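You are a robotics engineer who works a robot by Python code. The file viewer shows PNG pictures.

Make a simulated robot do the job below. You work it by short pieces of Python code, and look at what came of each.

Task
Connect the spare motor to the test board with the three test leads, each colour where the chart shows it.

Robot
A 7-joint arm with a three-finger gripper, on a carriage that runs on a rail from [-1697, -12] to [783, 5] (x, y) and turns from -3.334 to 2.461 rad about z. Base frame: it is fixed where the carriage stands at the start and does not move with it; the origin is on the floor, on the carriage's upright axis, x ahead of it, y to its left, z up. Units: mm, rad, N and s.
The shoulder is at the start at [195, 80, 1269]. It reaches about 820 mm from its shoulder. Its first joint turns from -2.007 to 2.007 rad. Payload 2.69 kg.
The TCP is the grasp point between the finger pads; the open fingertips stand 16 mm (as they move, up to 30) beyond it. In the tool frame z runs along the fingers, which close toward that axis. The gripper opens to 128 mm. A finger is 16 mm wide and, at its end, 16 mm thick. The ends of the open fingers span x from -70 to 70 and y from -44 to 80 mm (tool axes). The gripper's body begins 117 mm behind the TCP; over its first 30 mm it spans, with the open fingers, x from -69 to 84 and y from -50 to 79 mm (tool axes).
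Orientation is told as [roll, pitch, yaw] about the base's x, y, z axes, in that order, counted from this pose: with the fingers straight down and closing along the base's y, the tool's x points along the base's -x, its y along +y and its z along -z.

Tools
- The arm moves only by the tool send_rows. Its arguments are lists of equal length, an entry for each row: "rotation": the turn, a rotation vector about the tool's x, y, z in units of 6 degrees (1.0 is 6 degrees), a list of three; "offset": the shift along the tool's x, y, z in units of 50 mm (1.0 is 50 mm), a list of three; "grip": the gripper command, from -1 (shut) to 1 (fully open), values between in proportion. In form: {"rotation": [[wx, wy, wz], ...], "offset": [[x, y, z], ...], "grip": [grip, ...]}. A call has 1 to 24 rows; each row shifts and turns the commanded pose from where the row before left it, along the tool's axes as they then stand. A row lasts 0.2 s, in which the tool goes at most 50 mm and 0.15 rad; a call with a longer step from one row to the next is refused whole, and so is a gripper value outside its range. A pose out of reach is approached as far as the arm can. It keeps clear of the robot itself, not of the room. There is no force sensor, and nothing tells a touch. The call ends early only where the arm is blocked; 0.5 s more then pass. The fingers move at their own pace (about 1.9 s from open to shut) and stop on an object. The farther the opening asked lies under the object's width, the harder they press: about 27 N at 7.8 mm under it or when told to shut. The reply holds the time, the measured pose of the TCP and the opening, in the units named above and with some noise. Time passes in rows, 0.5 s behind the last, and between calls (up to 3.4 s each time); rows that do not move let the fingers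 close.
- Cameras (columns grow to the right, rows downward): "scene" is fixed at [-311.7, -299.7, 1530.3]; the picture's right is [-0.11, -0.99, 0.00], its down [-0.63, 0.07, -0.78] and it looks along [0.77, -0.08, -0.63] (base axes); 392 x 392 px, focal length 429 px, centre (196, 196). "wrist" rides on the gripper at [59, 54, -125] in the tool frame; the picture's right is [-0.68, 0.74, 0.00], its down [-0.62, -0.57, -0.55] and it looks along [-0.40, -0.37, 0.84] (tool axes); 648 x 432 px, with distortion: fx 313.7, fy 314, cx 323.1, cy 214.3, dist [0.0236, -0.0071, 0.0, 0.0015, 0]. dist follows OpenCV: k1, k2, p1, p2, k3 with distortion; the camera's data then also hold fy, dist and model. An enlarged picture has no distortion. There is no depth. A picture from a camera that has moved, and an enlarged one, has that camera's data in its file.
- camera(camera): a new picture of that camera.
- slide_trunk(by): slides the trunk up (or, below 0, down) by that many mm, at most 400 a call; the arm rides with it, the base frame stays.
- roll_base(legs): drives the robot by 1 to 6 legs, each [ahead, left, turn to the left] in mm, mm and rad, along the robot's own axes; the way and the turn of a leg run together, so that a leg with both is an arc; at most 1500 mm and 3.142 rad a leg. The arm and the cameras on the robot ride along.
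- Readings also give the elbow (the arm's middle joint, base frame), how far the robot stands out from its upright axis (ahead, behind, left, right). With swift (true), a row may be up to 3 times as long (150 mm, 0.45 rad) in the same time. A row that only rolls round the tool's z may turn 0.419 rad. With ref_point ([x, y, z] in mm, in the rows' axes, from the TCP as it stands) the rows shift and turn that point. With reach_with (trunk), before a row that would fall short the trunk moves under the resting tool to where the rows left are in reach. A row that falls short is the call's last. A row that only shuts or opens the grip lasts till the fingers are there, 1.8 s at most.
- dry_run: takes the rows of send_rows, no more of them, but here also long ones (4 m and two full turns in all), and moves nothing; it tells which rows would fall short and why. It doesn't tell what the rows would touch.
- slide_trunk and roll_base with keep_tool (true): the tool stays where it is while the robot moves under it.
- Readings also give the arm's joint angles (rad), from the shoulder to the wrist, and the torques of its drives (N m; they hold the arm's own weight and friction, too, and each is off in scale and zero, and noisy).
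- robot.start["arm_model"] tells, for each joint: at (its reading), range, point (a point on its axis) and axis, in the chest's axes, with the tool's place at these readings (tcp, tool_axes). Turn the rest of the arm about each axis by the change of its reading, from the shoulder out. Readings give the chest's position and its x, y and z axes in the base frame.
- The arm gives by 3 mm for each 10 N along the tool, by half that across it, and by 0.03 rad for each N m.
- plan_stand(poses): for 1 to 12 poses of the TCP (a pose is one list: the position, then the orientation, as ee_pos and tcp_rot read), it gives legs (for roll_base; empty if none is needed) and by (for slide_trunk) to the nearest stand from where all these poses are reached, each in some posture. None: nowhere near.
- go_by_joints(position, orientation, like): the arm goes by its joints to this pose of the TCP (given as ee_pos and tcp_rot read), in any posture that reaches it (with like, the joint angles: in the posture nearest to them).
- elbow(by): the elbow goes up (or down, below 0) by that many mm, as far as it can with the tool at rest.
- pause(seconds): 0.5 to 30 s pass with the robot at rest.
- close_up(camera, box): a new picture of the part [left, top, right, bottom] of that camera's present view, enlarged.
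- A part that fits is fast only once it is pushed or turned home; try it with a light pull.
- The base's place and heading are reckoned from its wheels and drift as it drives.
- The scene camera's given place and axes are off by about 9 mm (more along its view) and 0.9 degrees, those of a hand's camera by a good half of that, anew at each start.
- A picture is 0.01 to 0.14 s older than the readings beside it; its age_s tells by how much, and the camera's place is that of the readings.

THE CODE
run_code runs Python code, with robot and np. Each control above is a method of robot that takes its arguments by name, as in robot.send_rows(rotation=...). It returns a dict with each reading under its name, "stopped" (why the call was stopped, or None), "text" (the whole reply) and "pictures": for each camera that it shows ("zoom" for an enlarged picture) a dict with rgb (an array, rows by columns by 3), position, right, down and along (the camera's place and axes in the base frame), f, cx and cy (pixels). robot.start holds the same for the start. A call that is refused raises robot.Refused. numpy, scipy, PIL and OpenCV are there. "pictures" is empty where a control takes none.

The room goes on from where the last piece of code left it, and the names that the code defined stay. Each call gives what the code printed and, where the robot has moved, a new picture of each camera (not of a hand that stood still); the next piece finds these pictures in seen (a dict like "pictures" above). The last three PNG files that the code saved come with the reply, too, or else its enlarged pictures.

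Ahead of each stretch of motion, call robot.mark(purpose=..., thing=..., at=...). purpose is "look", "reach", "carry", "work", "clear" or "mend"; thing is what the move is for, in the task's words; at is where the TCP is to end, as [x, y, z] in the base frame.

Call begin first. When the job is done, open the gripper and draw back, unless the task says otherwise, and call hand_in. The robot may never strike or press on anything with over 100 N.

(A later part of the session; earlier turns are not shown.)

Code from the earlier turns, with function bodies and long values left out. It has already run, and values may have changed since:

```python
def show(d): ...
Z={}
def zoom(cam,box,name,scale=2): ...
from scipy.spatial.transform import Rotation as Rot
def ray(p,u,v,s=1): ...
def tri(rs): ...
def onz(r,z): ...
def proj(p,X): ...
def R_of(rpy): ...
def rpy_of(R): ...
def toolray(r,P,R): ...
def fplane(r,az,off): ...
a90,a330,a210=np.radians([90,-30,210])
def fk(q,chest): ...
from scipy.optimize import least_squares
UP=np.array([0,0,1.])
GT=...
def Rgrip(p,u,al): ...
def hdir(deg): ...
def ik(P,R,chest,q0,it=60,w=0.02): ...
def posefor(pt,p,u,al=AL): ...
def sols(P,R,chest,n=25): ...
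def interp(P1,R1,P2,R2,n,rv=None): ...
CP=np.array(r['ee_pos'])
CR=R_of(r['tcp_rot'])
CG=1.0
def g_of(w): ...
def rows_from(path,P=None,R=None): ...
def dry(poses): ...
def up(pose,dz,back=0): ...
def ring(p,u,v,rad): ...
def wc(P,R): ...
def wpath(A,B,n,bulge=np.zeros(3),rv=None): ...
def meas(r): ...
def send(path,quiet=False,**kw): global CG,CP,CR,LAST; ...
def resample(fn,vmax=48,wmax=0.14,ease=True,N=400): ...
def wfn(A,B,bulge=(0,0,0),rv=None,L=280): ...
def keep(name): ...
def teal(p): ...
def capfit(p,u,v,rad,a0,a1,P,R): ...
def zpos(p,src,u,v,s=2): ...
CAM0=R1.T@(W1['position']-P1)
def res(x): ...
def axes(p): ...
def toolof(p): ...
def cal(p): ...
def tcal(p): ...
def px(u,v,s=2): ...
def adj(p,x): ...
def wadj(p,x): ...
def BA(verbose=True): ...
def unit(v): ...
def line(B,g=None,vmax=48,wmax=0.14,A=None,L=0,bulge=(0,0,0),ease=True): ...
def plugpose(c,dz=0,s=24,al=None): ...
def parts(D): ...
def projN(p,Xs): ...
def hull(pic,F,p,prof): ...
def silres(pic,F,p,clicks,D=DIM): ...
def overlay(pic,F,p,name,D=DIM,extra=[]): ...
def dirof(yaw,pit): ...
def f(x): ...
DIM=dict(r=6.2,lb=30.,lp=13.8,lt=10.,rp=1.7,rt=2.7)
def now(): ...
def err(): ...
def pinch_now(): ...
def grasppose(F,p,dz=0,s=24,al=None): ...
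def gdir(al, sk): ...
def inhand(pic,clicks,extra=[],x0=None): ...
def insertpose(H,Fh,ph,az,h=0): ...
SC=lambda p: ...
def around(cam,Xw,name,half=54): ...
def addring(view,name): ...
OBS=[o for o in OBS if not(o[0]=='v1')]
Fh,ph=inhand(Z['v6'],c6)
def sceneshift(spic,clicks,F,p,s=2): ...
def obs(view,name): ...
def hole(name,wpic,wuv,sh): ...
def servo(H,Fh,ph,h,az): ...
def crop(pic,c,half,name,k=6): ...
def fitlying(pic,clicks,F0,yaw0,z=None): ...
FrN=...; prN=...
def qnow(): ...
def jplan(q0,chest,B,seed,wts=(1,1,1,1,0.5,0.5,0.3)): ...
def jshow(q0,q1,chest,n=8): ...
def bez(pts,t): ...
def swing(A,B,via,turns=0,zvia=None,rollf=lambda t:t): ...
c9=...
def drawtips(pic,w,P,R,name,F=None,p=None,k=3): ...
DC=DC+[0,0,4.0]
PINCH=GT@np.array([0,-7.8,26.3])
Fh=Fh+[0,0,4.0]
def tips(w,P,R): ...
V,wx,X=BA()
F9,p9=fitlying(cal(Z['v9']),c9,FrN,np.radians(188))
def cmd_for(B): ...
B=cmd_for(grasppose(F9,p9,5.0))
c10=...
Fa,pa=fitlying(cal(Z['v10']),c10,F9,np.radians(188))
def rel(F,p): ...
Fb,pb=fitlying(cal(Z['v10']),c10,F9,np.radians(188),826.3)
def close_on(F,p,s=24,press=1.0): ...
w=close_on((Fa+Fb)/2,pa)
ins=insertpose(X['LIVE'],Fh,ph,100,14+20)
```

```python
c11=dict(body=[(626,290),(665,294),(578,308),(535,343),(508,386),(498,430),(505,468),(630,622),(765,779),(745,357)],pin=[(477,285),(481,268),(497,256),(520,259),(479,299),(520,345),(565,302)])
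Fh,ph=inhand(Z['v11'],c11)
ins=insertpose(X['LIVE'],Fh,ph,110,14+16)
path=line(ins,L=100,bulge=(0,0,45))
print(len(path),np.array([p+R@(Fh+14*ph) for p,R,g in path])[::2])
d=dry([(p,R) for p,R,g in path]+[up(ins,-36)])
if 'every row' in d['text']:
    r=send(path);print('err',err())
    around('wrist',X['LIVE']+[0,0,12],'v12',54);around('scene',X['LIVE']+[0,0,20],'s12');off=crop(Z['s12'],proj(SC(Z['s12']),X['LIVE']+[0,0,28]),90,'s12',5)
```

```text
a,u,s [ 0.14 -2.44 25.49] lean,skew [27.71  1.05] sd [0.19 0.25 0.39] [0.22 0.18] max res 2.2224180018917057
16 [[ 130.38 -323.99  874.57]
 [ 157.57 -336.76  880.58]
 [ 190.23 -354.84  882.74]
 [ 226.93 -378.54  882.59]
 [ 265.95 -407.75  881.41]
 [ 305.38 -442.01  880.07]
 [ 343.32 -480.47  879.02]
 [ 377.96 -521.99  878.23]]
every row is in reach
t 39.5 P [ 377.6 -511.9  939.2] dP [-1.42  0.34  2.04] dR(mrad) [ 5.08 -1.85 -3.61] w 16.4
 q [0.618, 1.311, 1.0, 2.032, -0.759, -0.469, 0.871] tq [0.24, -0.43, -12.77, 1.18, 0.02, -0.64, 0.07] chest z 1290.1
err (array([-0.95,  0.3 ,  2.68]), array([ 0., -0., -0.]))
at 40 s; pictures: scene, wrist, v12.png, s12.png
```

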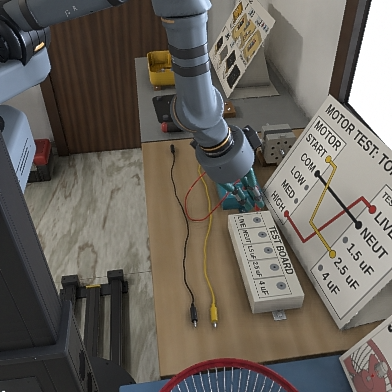

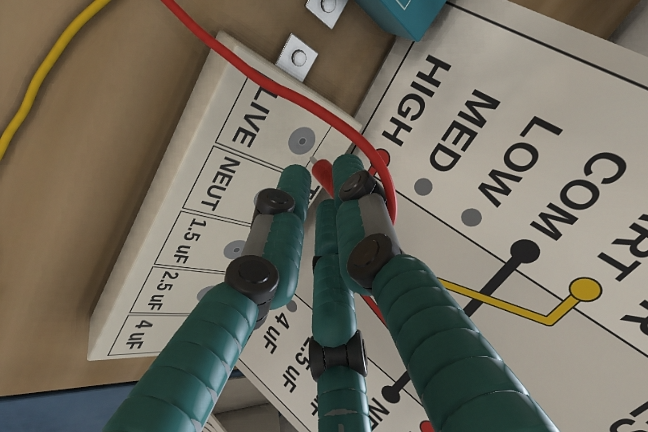

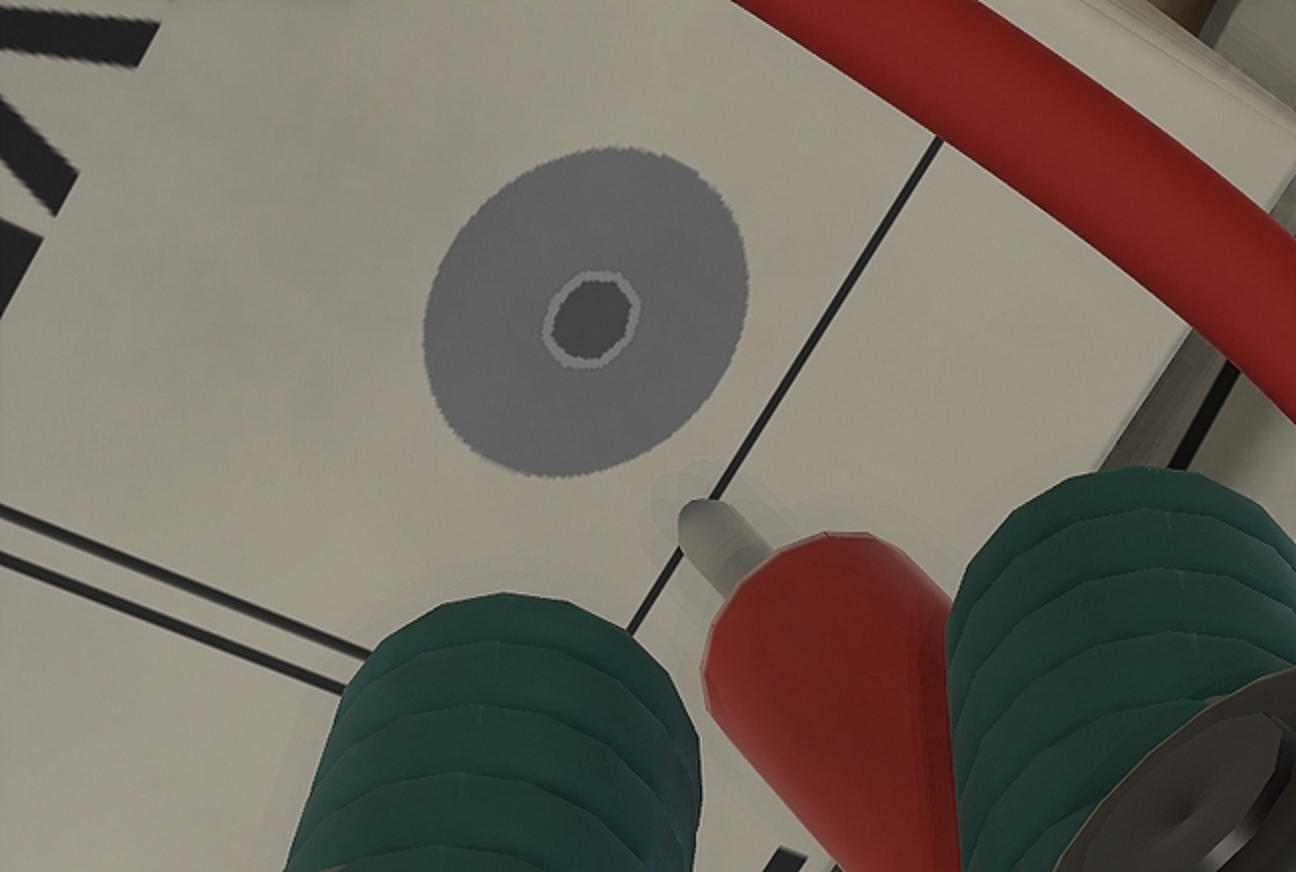

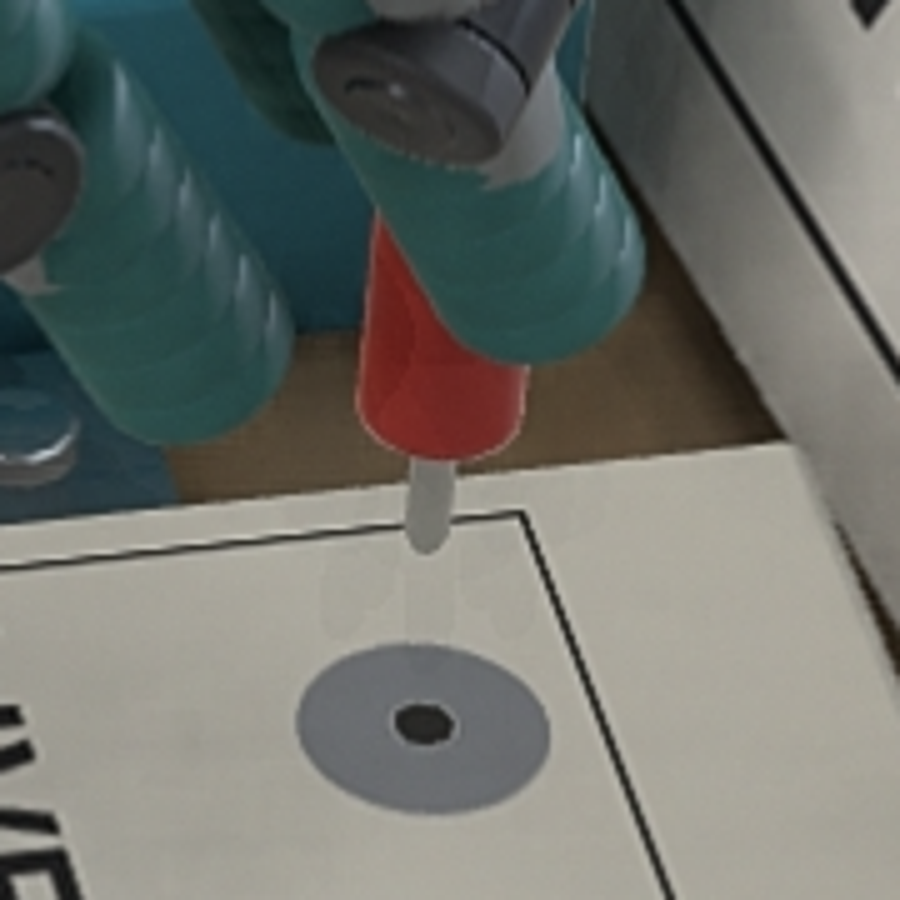

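```python
def uncrop(cl,off,k): return {n:[(((a+0.5)/k+off[0])*2-0.5,((b+0.5)/k+off[1])*2-0.5) for a,b in v] for n,v in cl.items()}
c12=dict(body=[(828,532),(868,534),(779,549),(737,585),(711,629),(701,672),(708,710),(835,866),(945,596)],pin=[(678,527),(682,509),(698,498),(720,501),(680,542),(720,588),(765,543)])
Fh,ph=inhand(Z['v12'],c12)
P,R=now()
sh=sceneshift(Z['s12'],uncrop(dict(body=[(357,400),(366,300),(376,220),(525,410),(528,375),(440,461),(385,445),(495,450)],pin=[(406,525),(451,520),(426,555)]),off,5),P+R@Fh,R@ph)
H=hole('LIVE',Z['v12'],px(591,319),sh);print('tip-H',P+R@(Fh+13.8*ph)-H,R@ph)
def look(name,Hn):
    global off
    around('wrist',Hn+[0,0,8],'v'+name,54);around('scene',Hn+[0,0,20],'s'+name);off=crop(Z['s'+name],proj(SC(Z['s'+name]),Hn+[0,0,18]),90,'s'+name,5)
B=servo(H,Fh,ph,13.8+3,110);print(B[0]-CP)
r=send(line(B,vmax=8))
P,R=now();print('tip-H',P+R@(Fh+13.8*ph)-H,R@ph)
look('13',H);overlay(tcal(Z['v13']),Fh,ph,'v13',DIM,[Fh+(13.8+k)*ph for k in (0,3,6)])
```

```text
a,u,s [ 0.11 -2.33 25.21] lean,skew [27.95  1.16] sd [0.19 0.28 0.41] [0.24 0.2 ] max res 1.355468840395202
scene shift [-0.89 -0.43] res 0.20940903305193811
hole [ 387.36 -534.19  859.92] [0.13, 0.13]
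tip-H [-2.35  2.3  21.18] [ 0.    0.01 -1.  ]
[  2.41  -1.83 -18.34]
t 40.8 P [ 380.9 -513.2  918.9] dP [-0.53  0.88  0.07] dR(mrad) [ 2.25 -3.14  1.79] w 16.4
 q [0.583, 1.342, 1.073, 1.979, -0.703, -0.492, 0.829] tq [-0.34, -0.94, -13.28, 1.1, 0.04, -0.51, 0.07] chest z 1290.1
tip-H [-0.4   0.03  3.4 ] [-0. -0. -1.]
at 41 s; pictures: scene, wrist, s13.png, v13.png
```

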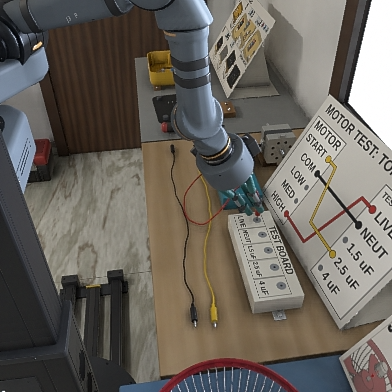

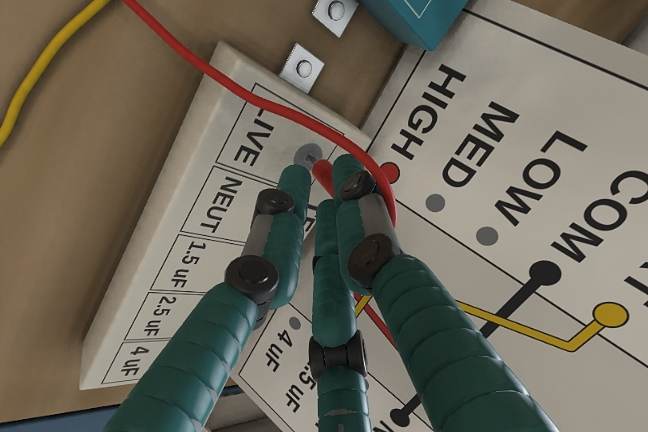

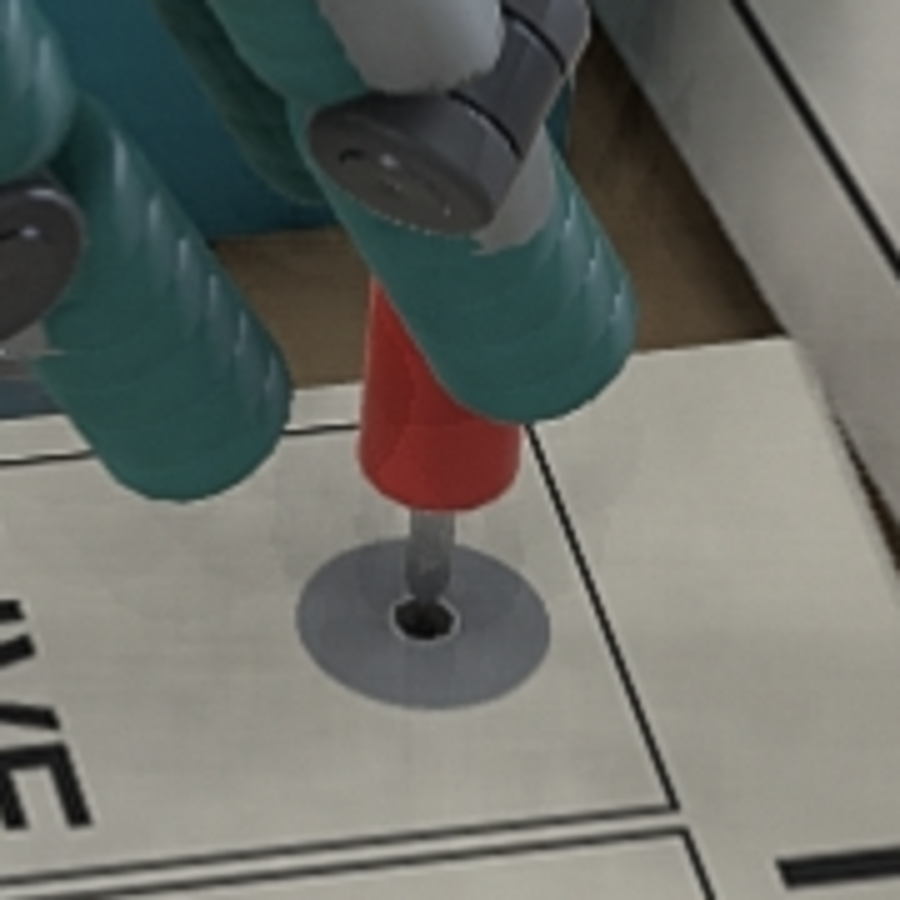

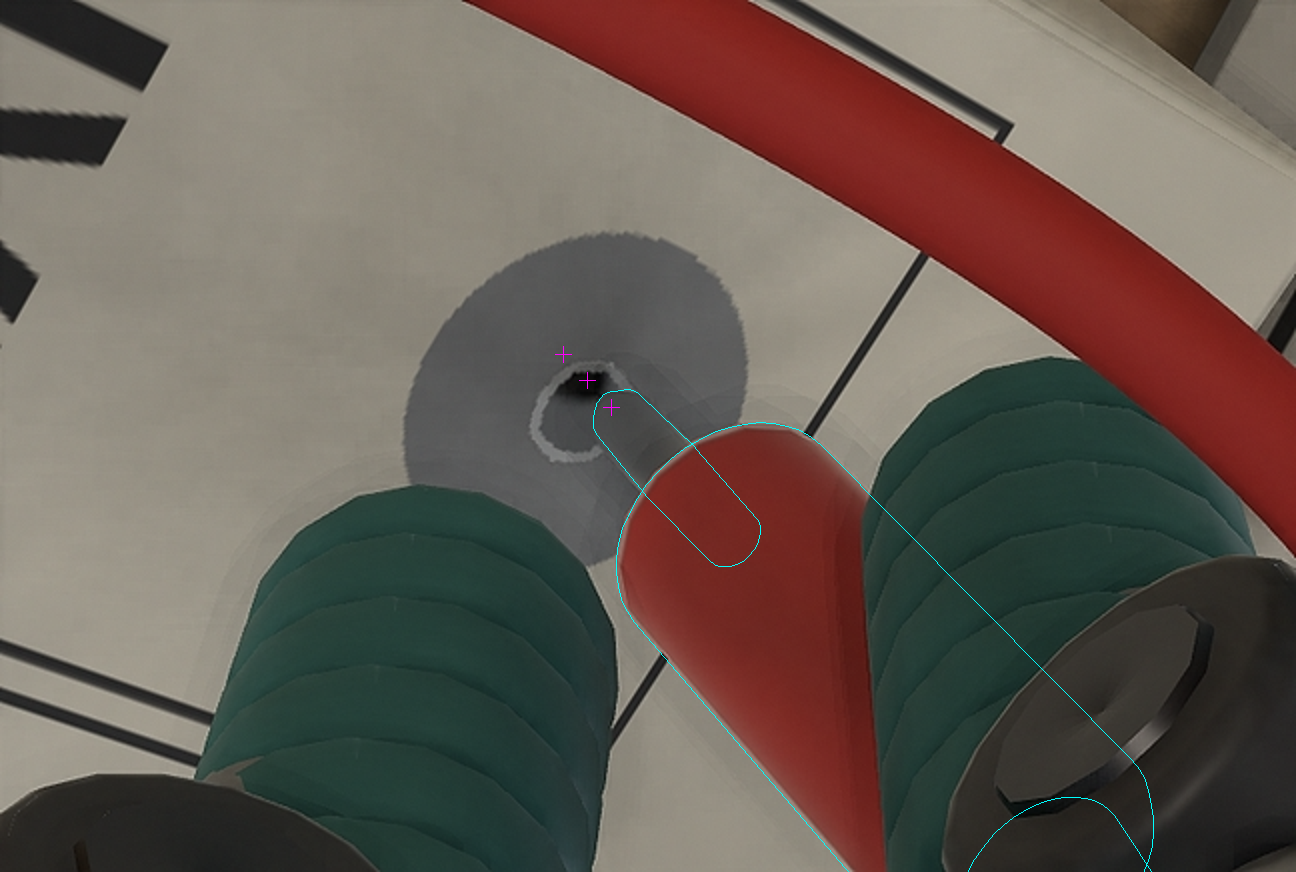

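```python
P,R=now()
sh=sceneshift(Z['s13'],uncrop(dict(body=[(359,455),(366,350),(372,285),(520,462),(523,430),(440,512),(386,498),(492,502)],pin=[(406,575),(451,570),(428,604)]),off,5),P+R@Fh,R@ph)
H=hole('LIVE',Z['v13'],px(580,411),sh);d=P+R@(Fh+13.8*ph)-H;print('tip-H',d,R@ph)
r=send([(CP+[-d[0],-d[1],min(0,1.8-d[2])],CR,CG)])
P,R=now();print('tip-H',P+R@(Fh+13.8*ph)-H,R@ph)
look('14',H);overlay(tcal(Z['v14']),Fh,ph,'v14',DIM,[Fh+(13.8+k)*ph for k in (0,2,4)])
```

```text
scene shift [-1.19 -0.42] res 0.224502712765066
hole [ 385.62 -533.9   861.45] [0.07, 0.07]
tip-H [ 1.33 -0.27  1.87] [-0. -0. -1.]
t 41.4 P [ 380.4 -513.5  919.1] dP [0.3  0.3  0.34] dR(mrad) [ 2.25 -3.14  1.79] w 16.4
 q [0.586, 1.339, 1.073, 1.979, -0.707, -0.492, 0.831] tq [0.16, -0.59, -12.65, 1.16, 0.0, -0.65, 0.05] chest z 1290.1
tip-H [ 1.57 -0.52  2.7 ] [-0. -0. -1.]
at 41 s; pictures: scene, wrist, s14.png, v14.png
```

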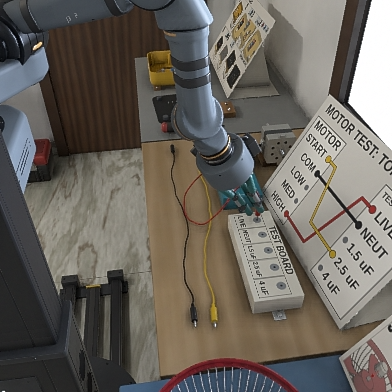

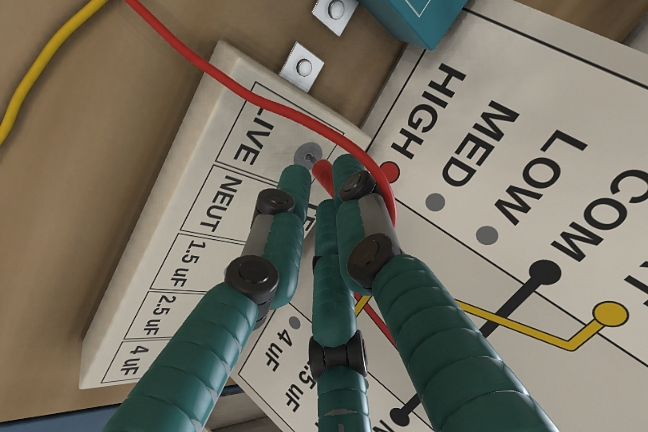

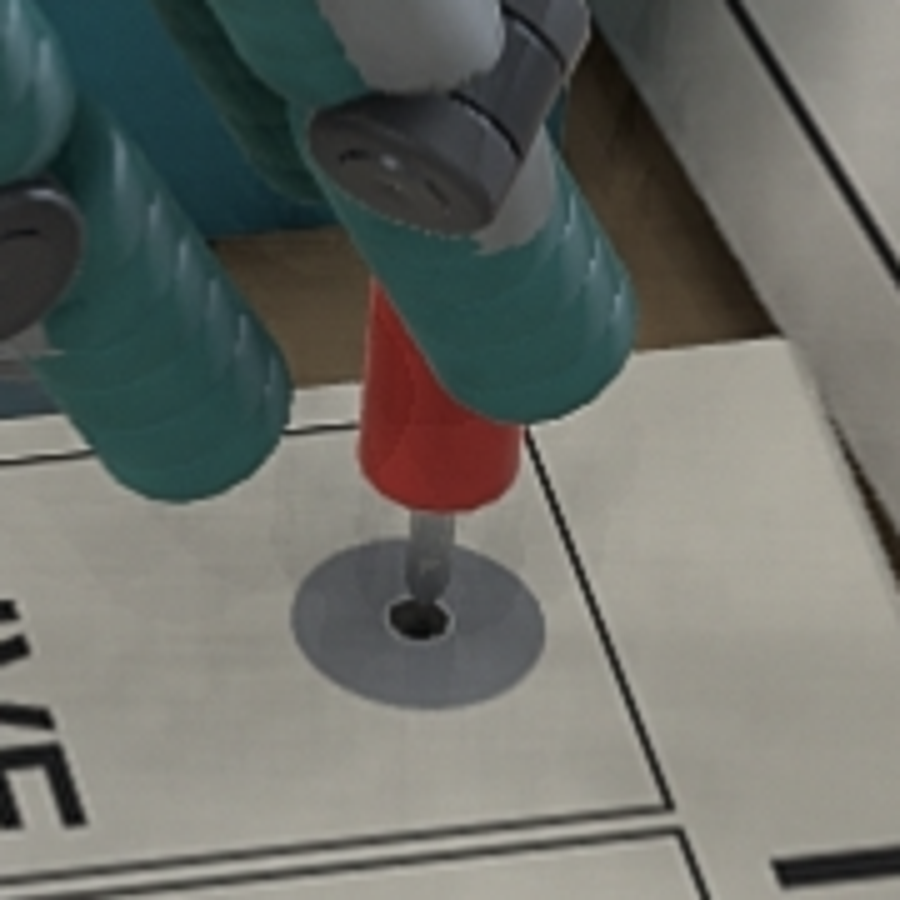

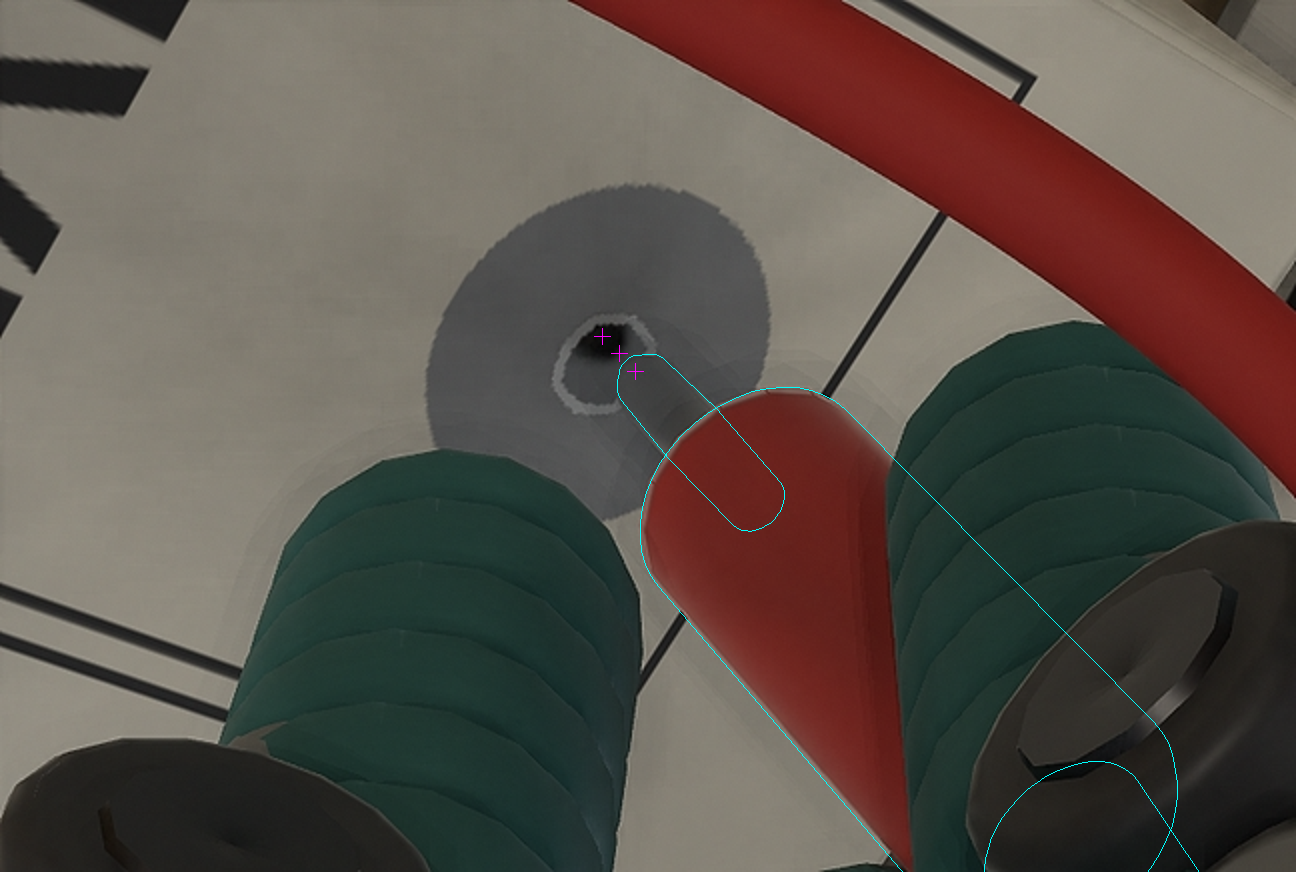

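```python
robot.mark(purpose='work',thing='red test lead, press into test board LIVE',at=(CP-[0,0,16]).tolist())
Pc=CP+[-0.7,0.6,0]
r=send([(Pc-[0,0,dz],CR,CG) for dz in (0.3,2,4)],quiet=True)
P,R=now();e=P+R@(Fh+13.8*ph)-H;print('tip-H',e,r['joint torques'])
if e[2]<-0.3:
    r=send([(Pc-[0,0,dz],CR,CG) for dz in (7,11,15,18,20,21.2)])
P,R=now();print('face-H',P+R@Fh-H,R@ph,'err',err())
look('15',H);overlay(tcal(Z['v15']),Fh,ph,'v15',DIM)
```

```text
tip-H [ 0.09 -1.01 -1.39] [0.14, -0.65, -12.93, 1.22, -0.02, -0.34, 0.09]
t 43.8 P [ 379.2 -513.7  904.5] dP [-0.2  -0.5   6.94] dR(mrad) [-5.97 -6.54  2.21] w 16.4
 q [0.576, 1.358, 1.134, 1.939, -0.677, -0.52, 0.801] tq [0.12, 0.38, -8.99, 1.75, 0.42, 0.55, 0.01] chest z 1288.8
face-H [ 0.79 -0.28 -0.37] [ 0.   -0.01 -1.  ] err (array([-0.03, -0.13,  8.1 ]), array([-0.01, -0.01,  0.  ]))
at 44 s; pictures: scene, wrist, s15.png, v15.png
```

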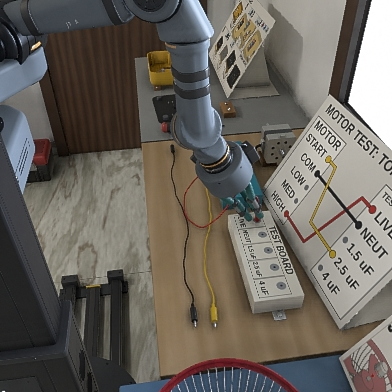

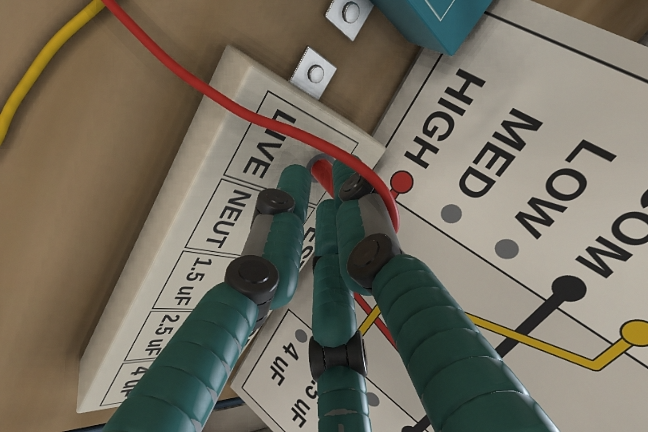

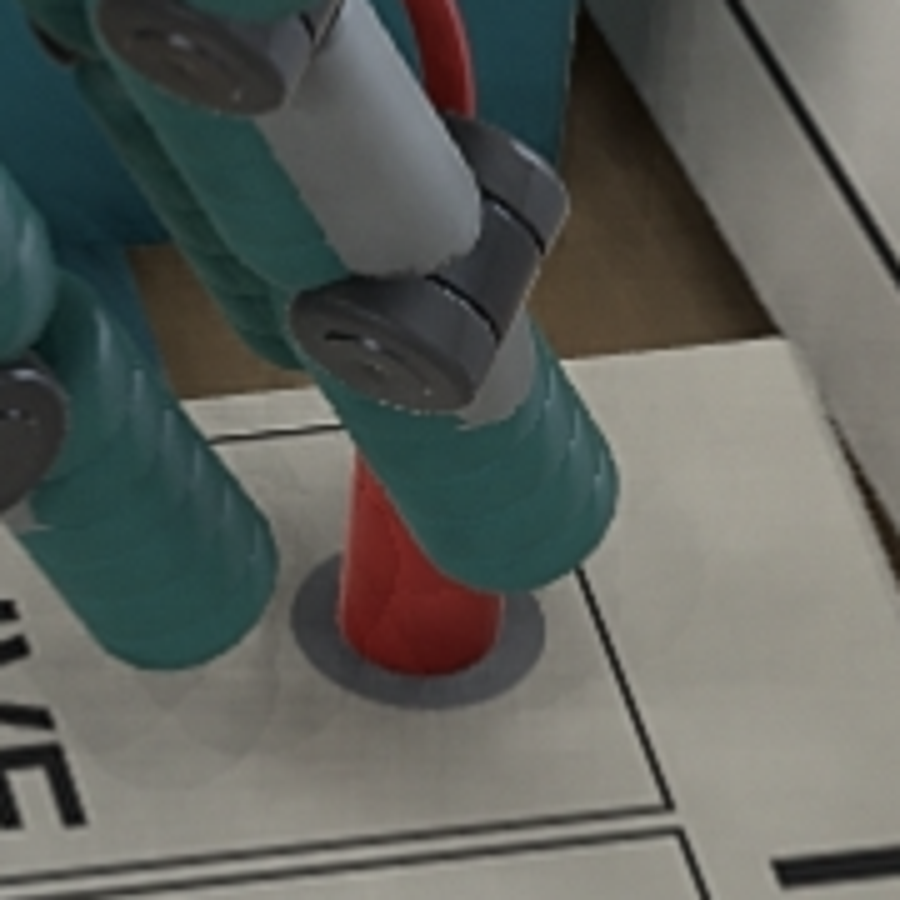

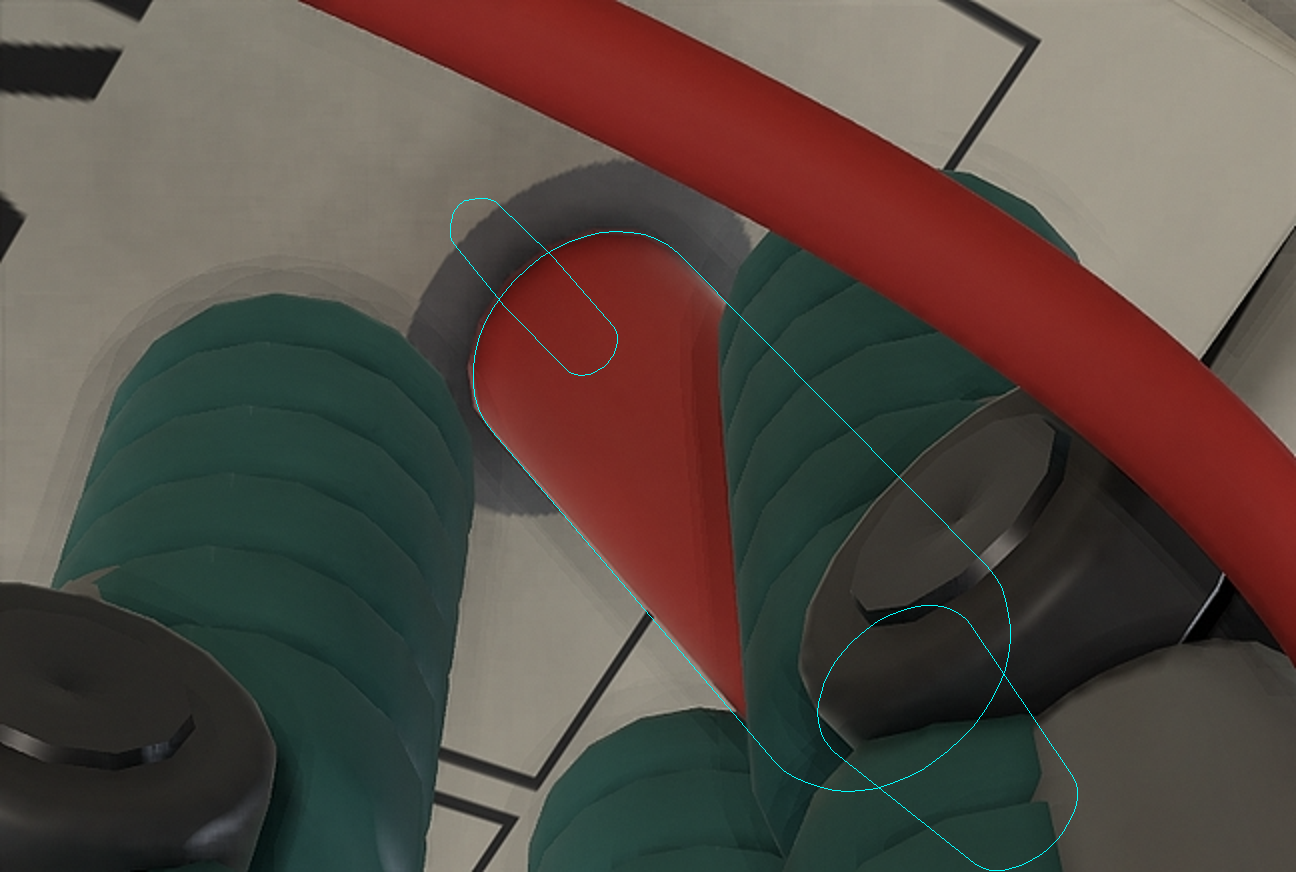

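```python
robot.mark(purpose='work',thing='red test lead, light pull at test board LIVE',at=(CP+[0,0,8]).tolist())
r=send(line((CP+[0,0,8],CR),vmax=4))
P,R=now();print('face-H',P+R@Fh-H,'err',err())
around('scene',H+[0,0,20],'s16');off=crop(Z['s16'],proj(SC(Z['s16']),H+[0,0,18]),90,'s16',5)
pkF=unit(X['kFt']-X['kFb']);FkF=X['kFb']+40*pkF-[0,0,1.2];G=grasppose(FkF,pkF);pre=up(G,60,15)
pkN=unit(X['kNt']-X['kNb']);FkN=X['kNb']+40*pkN-[0,0,1.2];GN=grasppose(FkN,pkN)
ret=(CP-40*CR[:,2]+[0,0,2],CR)
fn=swing(ret,pre,[[360,-430,1030],[600,-370,1010]]);print(fn.roll)
p1=resample(fn,200,0.55,False);print(np.array([np.r_[p+R@[0,0,25],wc(p,R)] for p,R in p1]))
for az in (75,50):
    ins=insertpose(X['COM'],Fh,ph,az,14+16)
    p2=resample(wfn(up(G,50),ins,(0,0,45),L=100),150,0.45,False)
    ret2=up(ins,-25,40)
    f3=swing(ret2,up(GN,60,15),[[640,-400,1030],[330,-340,1020]]);p3=resample(f3,200,0.6,False)
    rows=[ret]+p1+[G,up(G,50)]+p2+[up(ins,-36),ret2]+p3
    print(az,len(p1),len(p2),len(p3),len(rows),f3.roll);dry(rows[:24])
```

```text
t 44.5 P [ 379.4 -514.1  904.9] dP [-0.   -0.9  -0.66] dR(mrad) [ 8.77 -2.11 -0.41] w 16.4
 q [0.581, 1.346, 1.122, 1.946, -0.682, -0.499, 0.808] tq [0.05, -0.55, -14.97, 0.59, -0.08, -1.08, 0.06] chest z 1289.2
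face-H [-0.31 -0.48 -0.22] err (array([-0.88, -0.95,  0.57]), array([ 0.01, -0.  , -0.  ]))
2.165502624417466
[[ 396.07 -462.85  970.5   295.71 -345.   1233.3 ]
 [ 459.11 -425.8   990.97  305.   -332.   1236.89]
 [ 548.5  -396.86  985.51  345.31 -331.93 1203.51]
 [ 649.01 -377.73  955.9   406.74 -343.37 1137.97]
 [ 745.   -370.84  902.74  475.76 -365.38 1045.93]]
75 5 5 4 19 -2.1253547060910063
would fall short: row 6, 7, 8, 9, 10, 11, 12 (row 6: joint 7 at its end (1 is at the shoulder); short by 108.0 mm and 0.471 rad; another posture of the arm reaches the last pose; with reach_with the robot looks for a place from which the rows are in reach)
50 5 4 5 19 -2.4961245763367335
would fall short: row 6, 7, 8, 9, 10, 11, 12 (row 6: joint 7 at its end (1 is at the shoulder); short by 108.0 mm and 0.471 rad; another posture of the arm reaches the last pose; with reach_with the robot looks for a place from which the rows are in reach)
at 44 s; pictures: scene, wrist, s16.png
```

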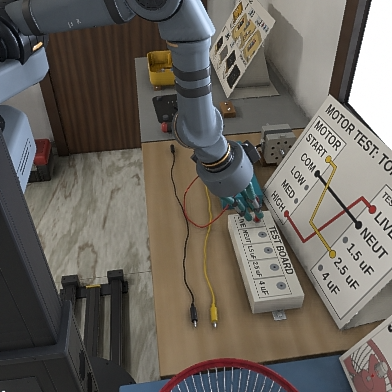

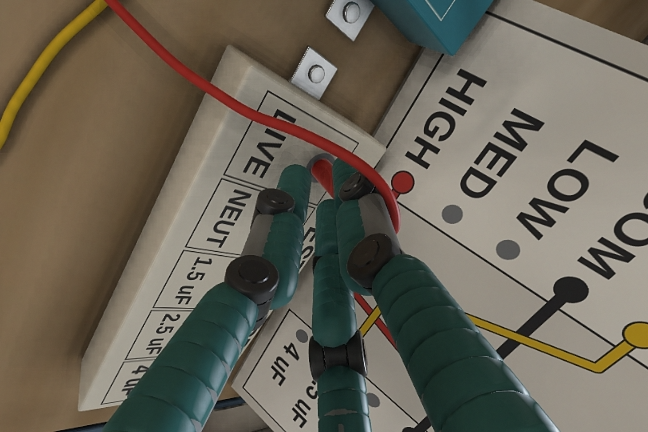

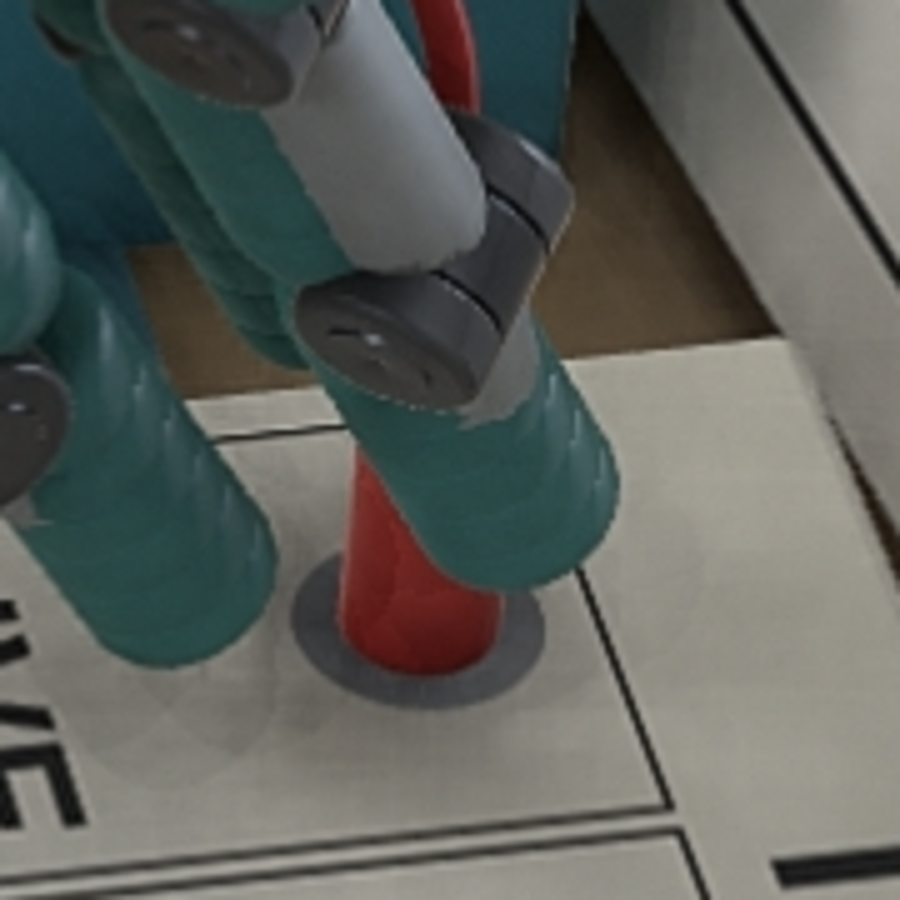

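```python
from scipy.spatial.transform import Slerp
def jswing(A,B,via,qa,seed,chest,N=24):
    """fingertips on a Bezier curve, wrist joints going evenly from qa to the posture near seed"""
    qa,_=jplan(qa,chest,A,qa);qb,e=jplan(qa,chest,B,np.r_[qa[:4],seed],wts=(0.5,0.5,1,1,1,1,1))
    T=np.array([0,0,26.3]);pts=[A[0]+A[1]@T]+list(via)+[B[0]+B[1]@T];Rs=[];ts=np.linspace(0,1,N+1);qs=[]
    for t in ts:
        ql=qa+(qb-qa)*t;goal=bez(pts,t)
        def f(x):
            p,R,_,_=fk(np.r_[x,ql[4:]],chest);return np.r_[p+R@T-goal,5*(x-ql[:4])]
        x=least_squares(f,ql[:4]).x;qs.append(np.r_[x,ql[4:]]);Rs.append(fk(qs[-1],chest)[1])
    Rs[0],Rs[-1]=A[1],B[1];sl=Slerp(ts,Rot.from_matrix(Rs))
    def fn(t):
        R=sl(min(max(t,0),1)).as_matrix();return bez(pts,t)-R@T,R
    fn.qa,fn.qb,fn.qs=qa,qb,np.array(qs);return fn
q,chest=qnow()
fn=jswing(ret,pre,[[360,-430,1030],[600,-370,1010]],q,[1.25,1.2,-0.2],chest);print(fn.qs[::4])
p1=resample(fn,200,0.4,False,100);print(np.array([np.r_[p+R@[0,0,25],wc(p,R),p+R@CAM0] for p,R in p1]),len(resample(fn,48,0.147,True,100)))
for az in (75,):
    ins=insertpose(X['COM'],Fh,ph,az,14+16)
    p2=resample(wfn(up(G,50),ins,(0,0,45),L=100),150,0.45,False)
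    ret2=up(ins,-25,40)
    f3=swing(ret2,up(GN,60,15),[[640,-400,1030],[330,-340,1020]]);p3=resample(f3,200,0.6,False)
    rows=[ret]+p1+[G,up(G,50)]+p2+[up(ins,-36),ret2]+p3
    print(az,len(p1),len(p2),len(p3),len(rows),f3.roll);dry(rows[:24])
```

```text
[[ 0.56  1.41  0.98  2.07 -0.74 -0.5   0.82]
 [ 0.45  1.35  0.76  2.18 -0.38 -0.2   0.68]
 [ 0.39  1.26  0.65  2.17 -0.03  0.1   0.54]
 [ 0.41  1.18  0.65  2.09  0.33  0.4   0.4 ]
 [ 0.49  1.1   0.8   2.01  0.68  0.7   0.26]
 [ 0.56  1.04  1.12  1.93  1.04  1.    0.12]
 [ 0.54  0.95  1.48  1.83  1.39  1.3  -0.02]]
[[ 400.15 -458.22  975.67  408.98 -362.61 1265.16  480.08 -386.2  1105.96]
 [ 464.62 -422.44  994.08  452.25 -374.4  1295.02  538.91 -394.01 1143.15]
 [ 525.53 -402.09  991.51  456.93 -394.39 1288.59  569.23 -412.68 1154.39]
 [ 580.6  -388.88  980.45  449.09 -411.67 1254.7   583.6  -433.49 1143.4 ]
 [ 631.99 -379.83  963.82  441.75 -417.7  1199.19  591.08 -450.07 1111.95]
 [ 683.81 -373.68  940.63  445.64 -404.96 1128.56  600.42 -456.06 1062.33]
 [ 745.   -370.84  902.74  475.76 -365.38 1045.93  623.84 -445.07  994.17]] 18
75 7 5 4 21 -2.1253547060910063
every row is in reach
at 44 s; pictures: scene, wrist
```

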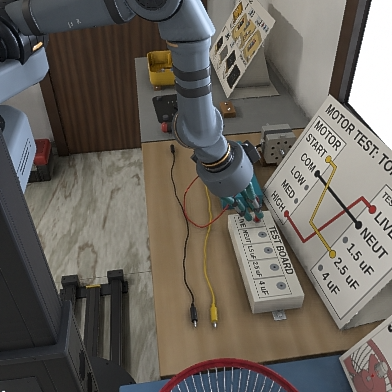

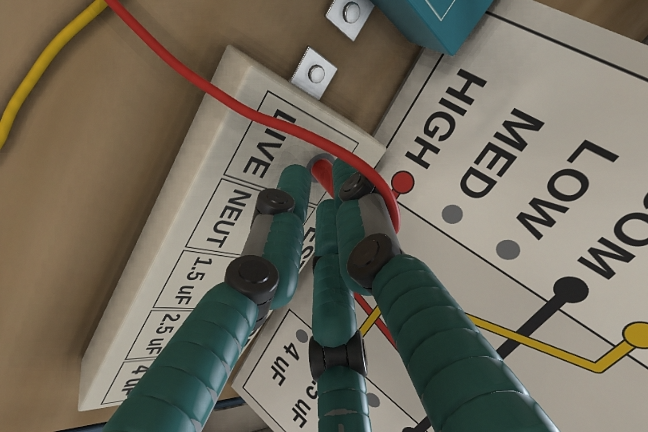

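```python
pre=up(G,65,20)
fn=jswing(ret,pre,[[340,-430,1030],[600,-370,1010]],q,[1.25,1.2,-0.2],chest)
path=resample(fn,48,0.147,True,120)
d=dry([ret]+path+[G]);assert 'every row' in d['text']
robot.mark(purpose='clear',thing='red test lead, test board LIVE',at=ret[0].tolist())
r=send([(CP,CR,g_of(24)),(CP-12*CR[:,2],CR,g_of(24)),(ret[0],ret[1],g_of(24))],quiet=True)
robot.mark(purpose='reach',thing='black test lead, motor-end plug',at=G[0].tolist())
r=send([(p,R,g_of(28)) for p,R in path])
print('err',err(),'pinch',pinch_now())
around('wrist',FkF-12*pkF,'v17',54);around('scene',[440,-500,890],'s17');
```

```text
every row is in reach
t 50.5 P [ 720.4 -370.6  924.1] dP [ 1.88 -0.29  2.28] dR(mrad) [-1.05  0.55 -5.49] w 28.1
 q [1.625, -0.717, 1.442, 1.951, 1.909, 1.484, -0.112] tq [0.03, -0.71, -12.48, 2.19, -0.31, 1.19, -0.02] chest z 1288.2
err (array([-0.99, -1.75,  2.87]), array([-0.  , -0.  , -0.01])) pinch [ 737.09 -372.6   905.47]
at 50 s; pictures: scene, wrist, v17.png, s17.png
```

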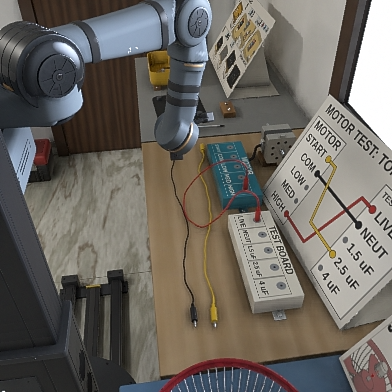

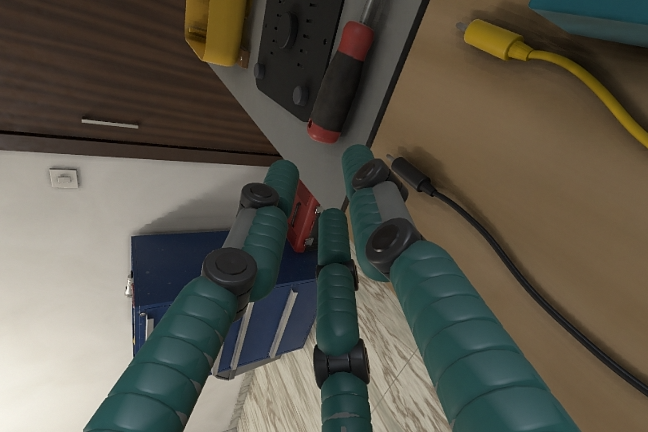

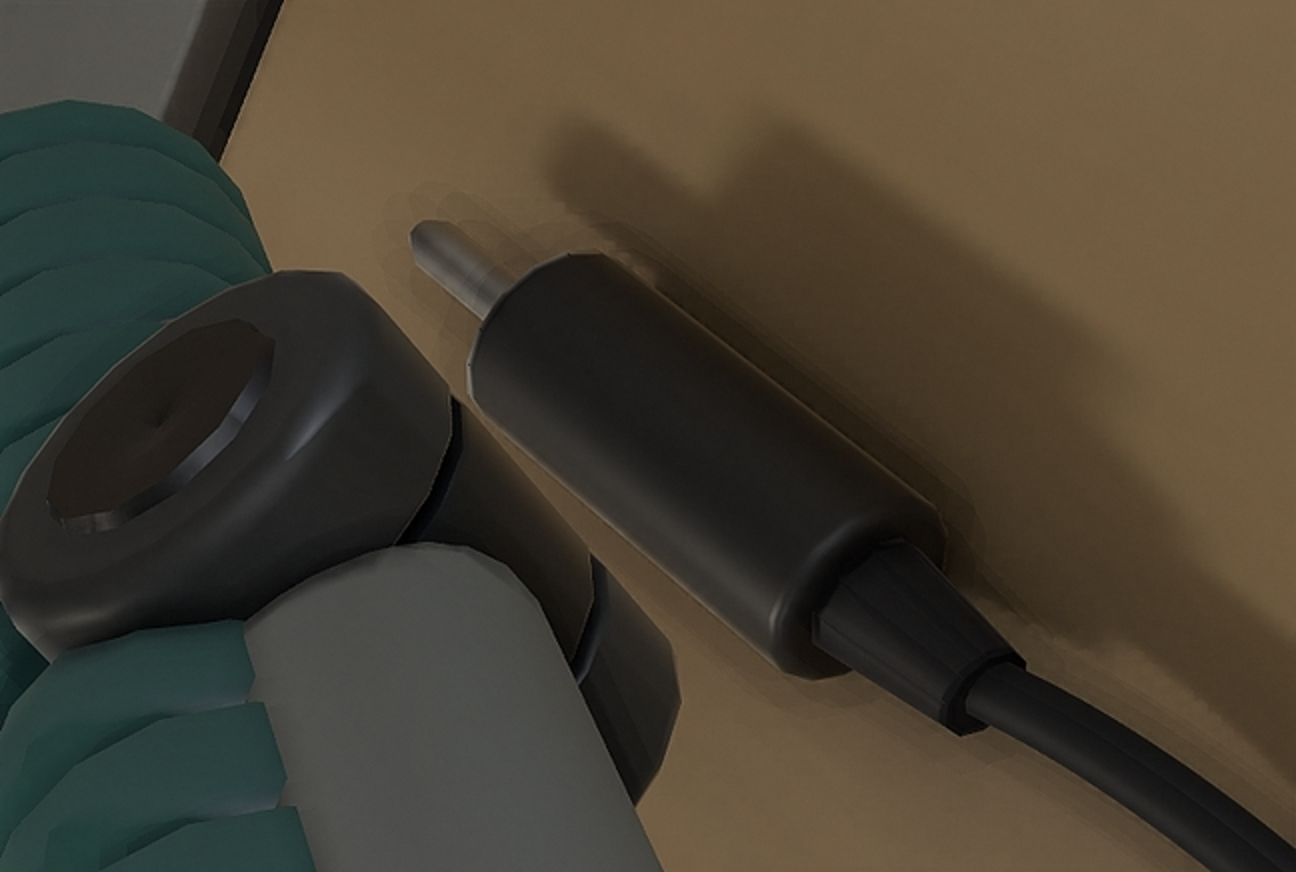

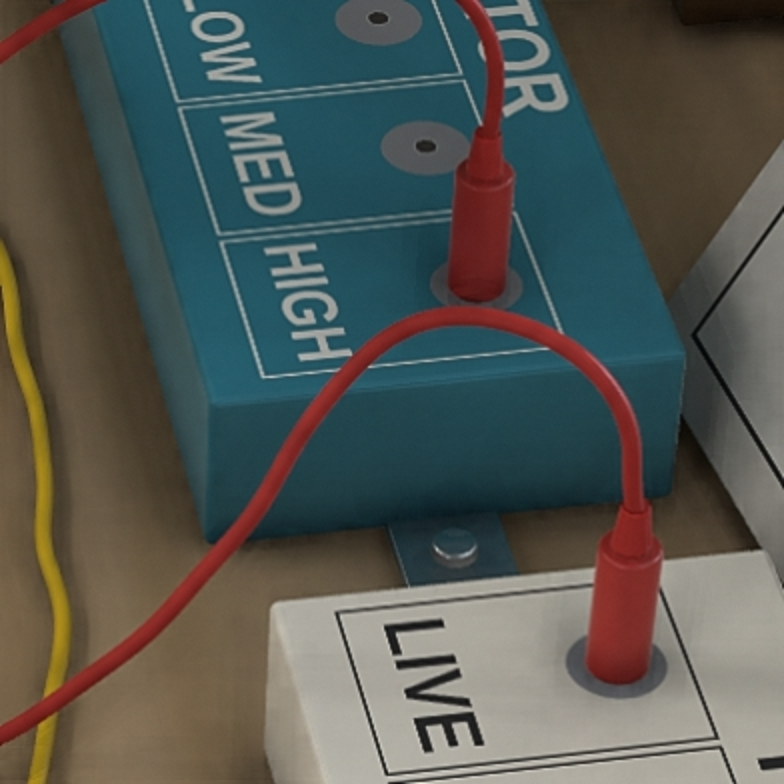

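```python
c17=dict(body=[(600,253),(567,254),(534,270),(503,296),(480,328),(468,365),(469,392),(481,410),(630,545),(782,671),(816,680),(770,376),(933,504),(946,531)],pin=[(410,237),(417,224),(443,220),(412,255),(475,312),(505,267)],boot=[(1026,663),(960,736),(900,702),(980,613)])
F17,p17=fitlying(cal(Z['v17']),c17,FkF,0);print(FkF)
zoom('wrist',[450,0,558,72],'v17y')
B=cmd_for(grasppose(F17,p17,5.0))
r=send(line(B,g=g_of(26),vmax=28))
print('err',err(),'pinch',pinch_now());rel(F17,p17)
zoom('wrist',[270,135,378,207],'v18');overlay(cal(Z['v18']),F17,p17,'v18',DIM)
```

```text
F [ 779.17 -372.07  826.34] yaw -1.5540781035161009 res 0.19602205925216185
[ 779.73 -371.55  826.4 ]
t 51.8 P [ 738.7 -369.2  852.4] dP [ 2.09 -0.21  2.91] dR(mrad) [-1.46 -2.2   1.64] w 25.9
 q [1.531, -0.639, 1.695, 1.656, 1.923, 1.452, -0.065] tq [-0.41, -0.64, -12.27, 1.98, -0.23, 1.37, -0.02] chest z 1288.2
err (array([-0.78, -1.36,  2.43]), array([-0., -0.,  0.])) pinch [ 755.4  -370.83  832.69]
plug rear point - pinch: along -0.20 side -0.60 up -6.36
at 52 s; pictures: scene, wrist, v17y.png, v18.png
```

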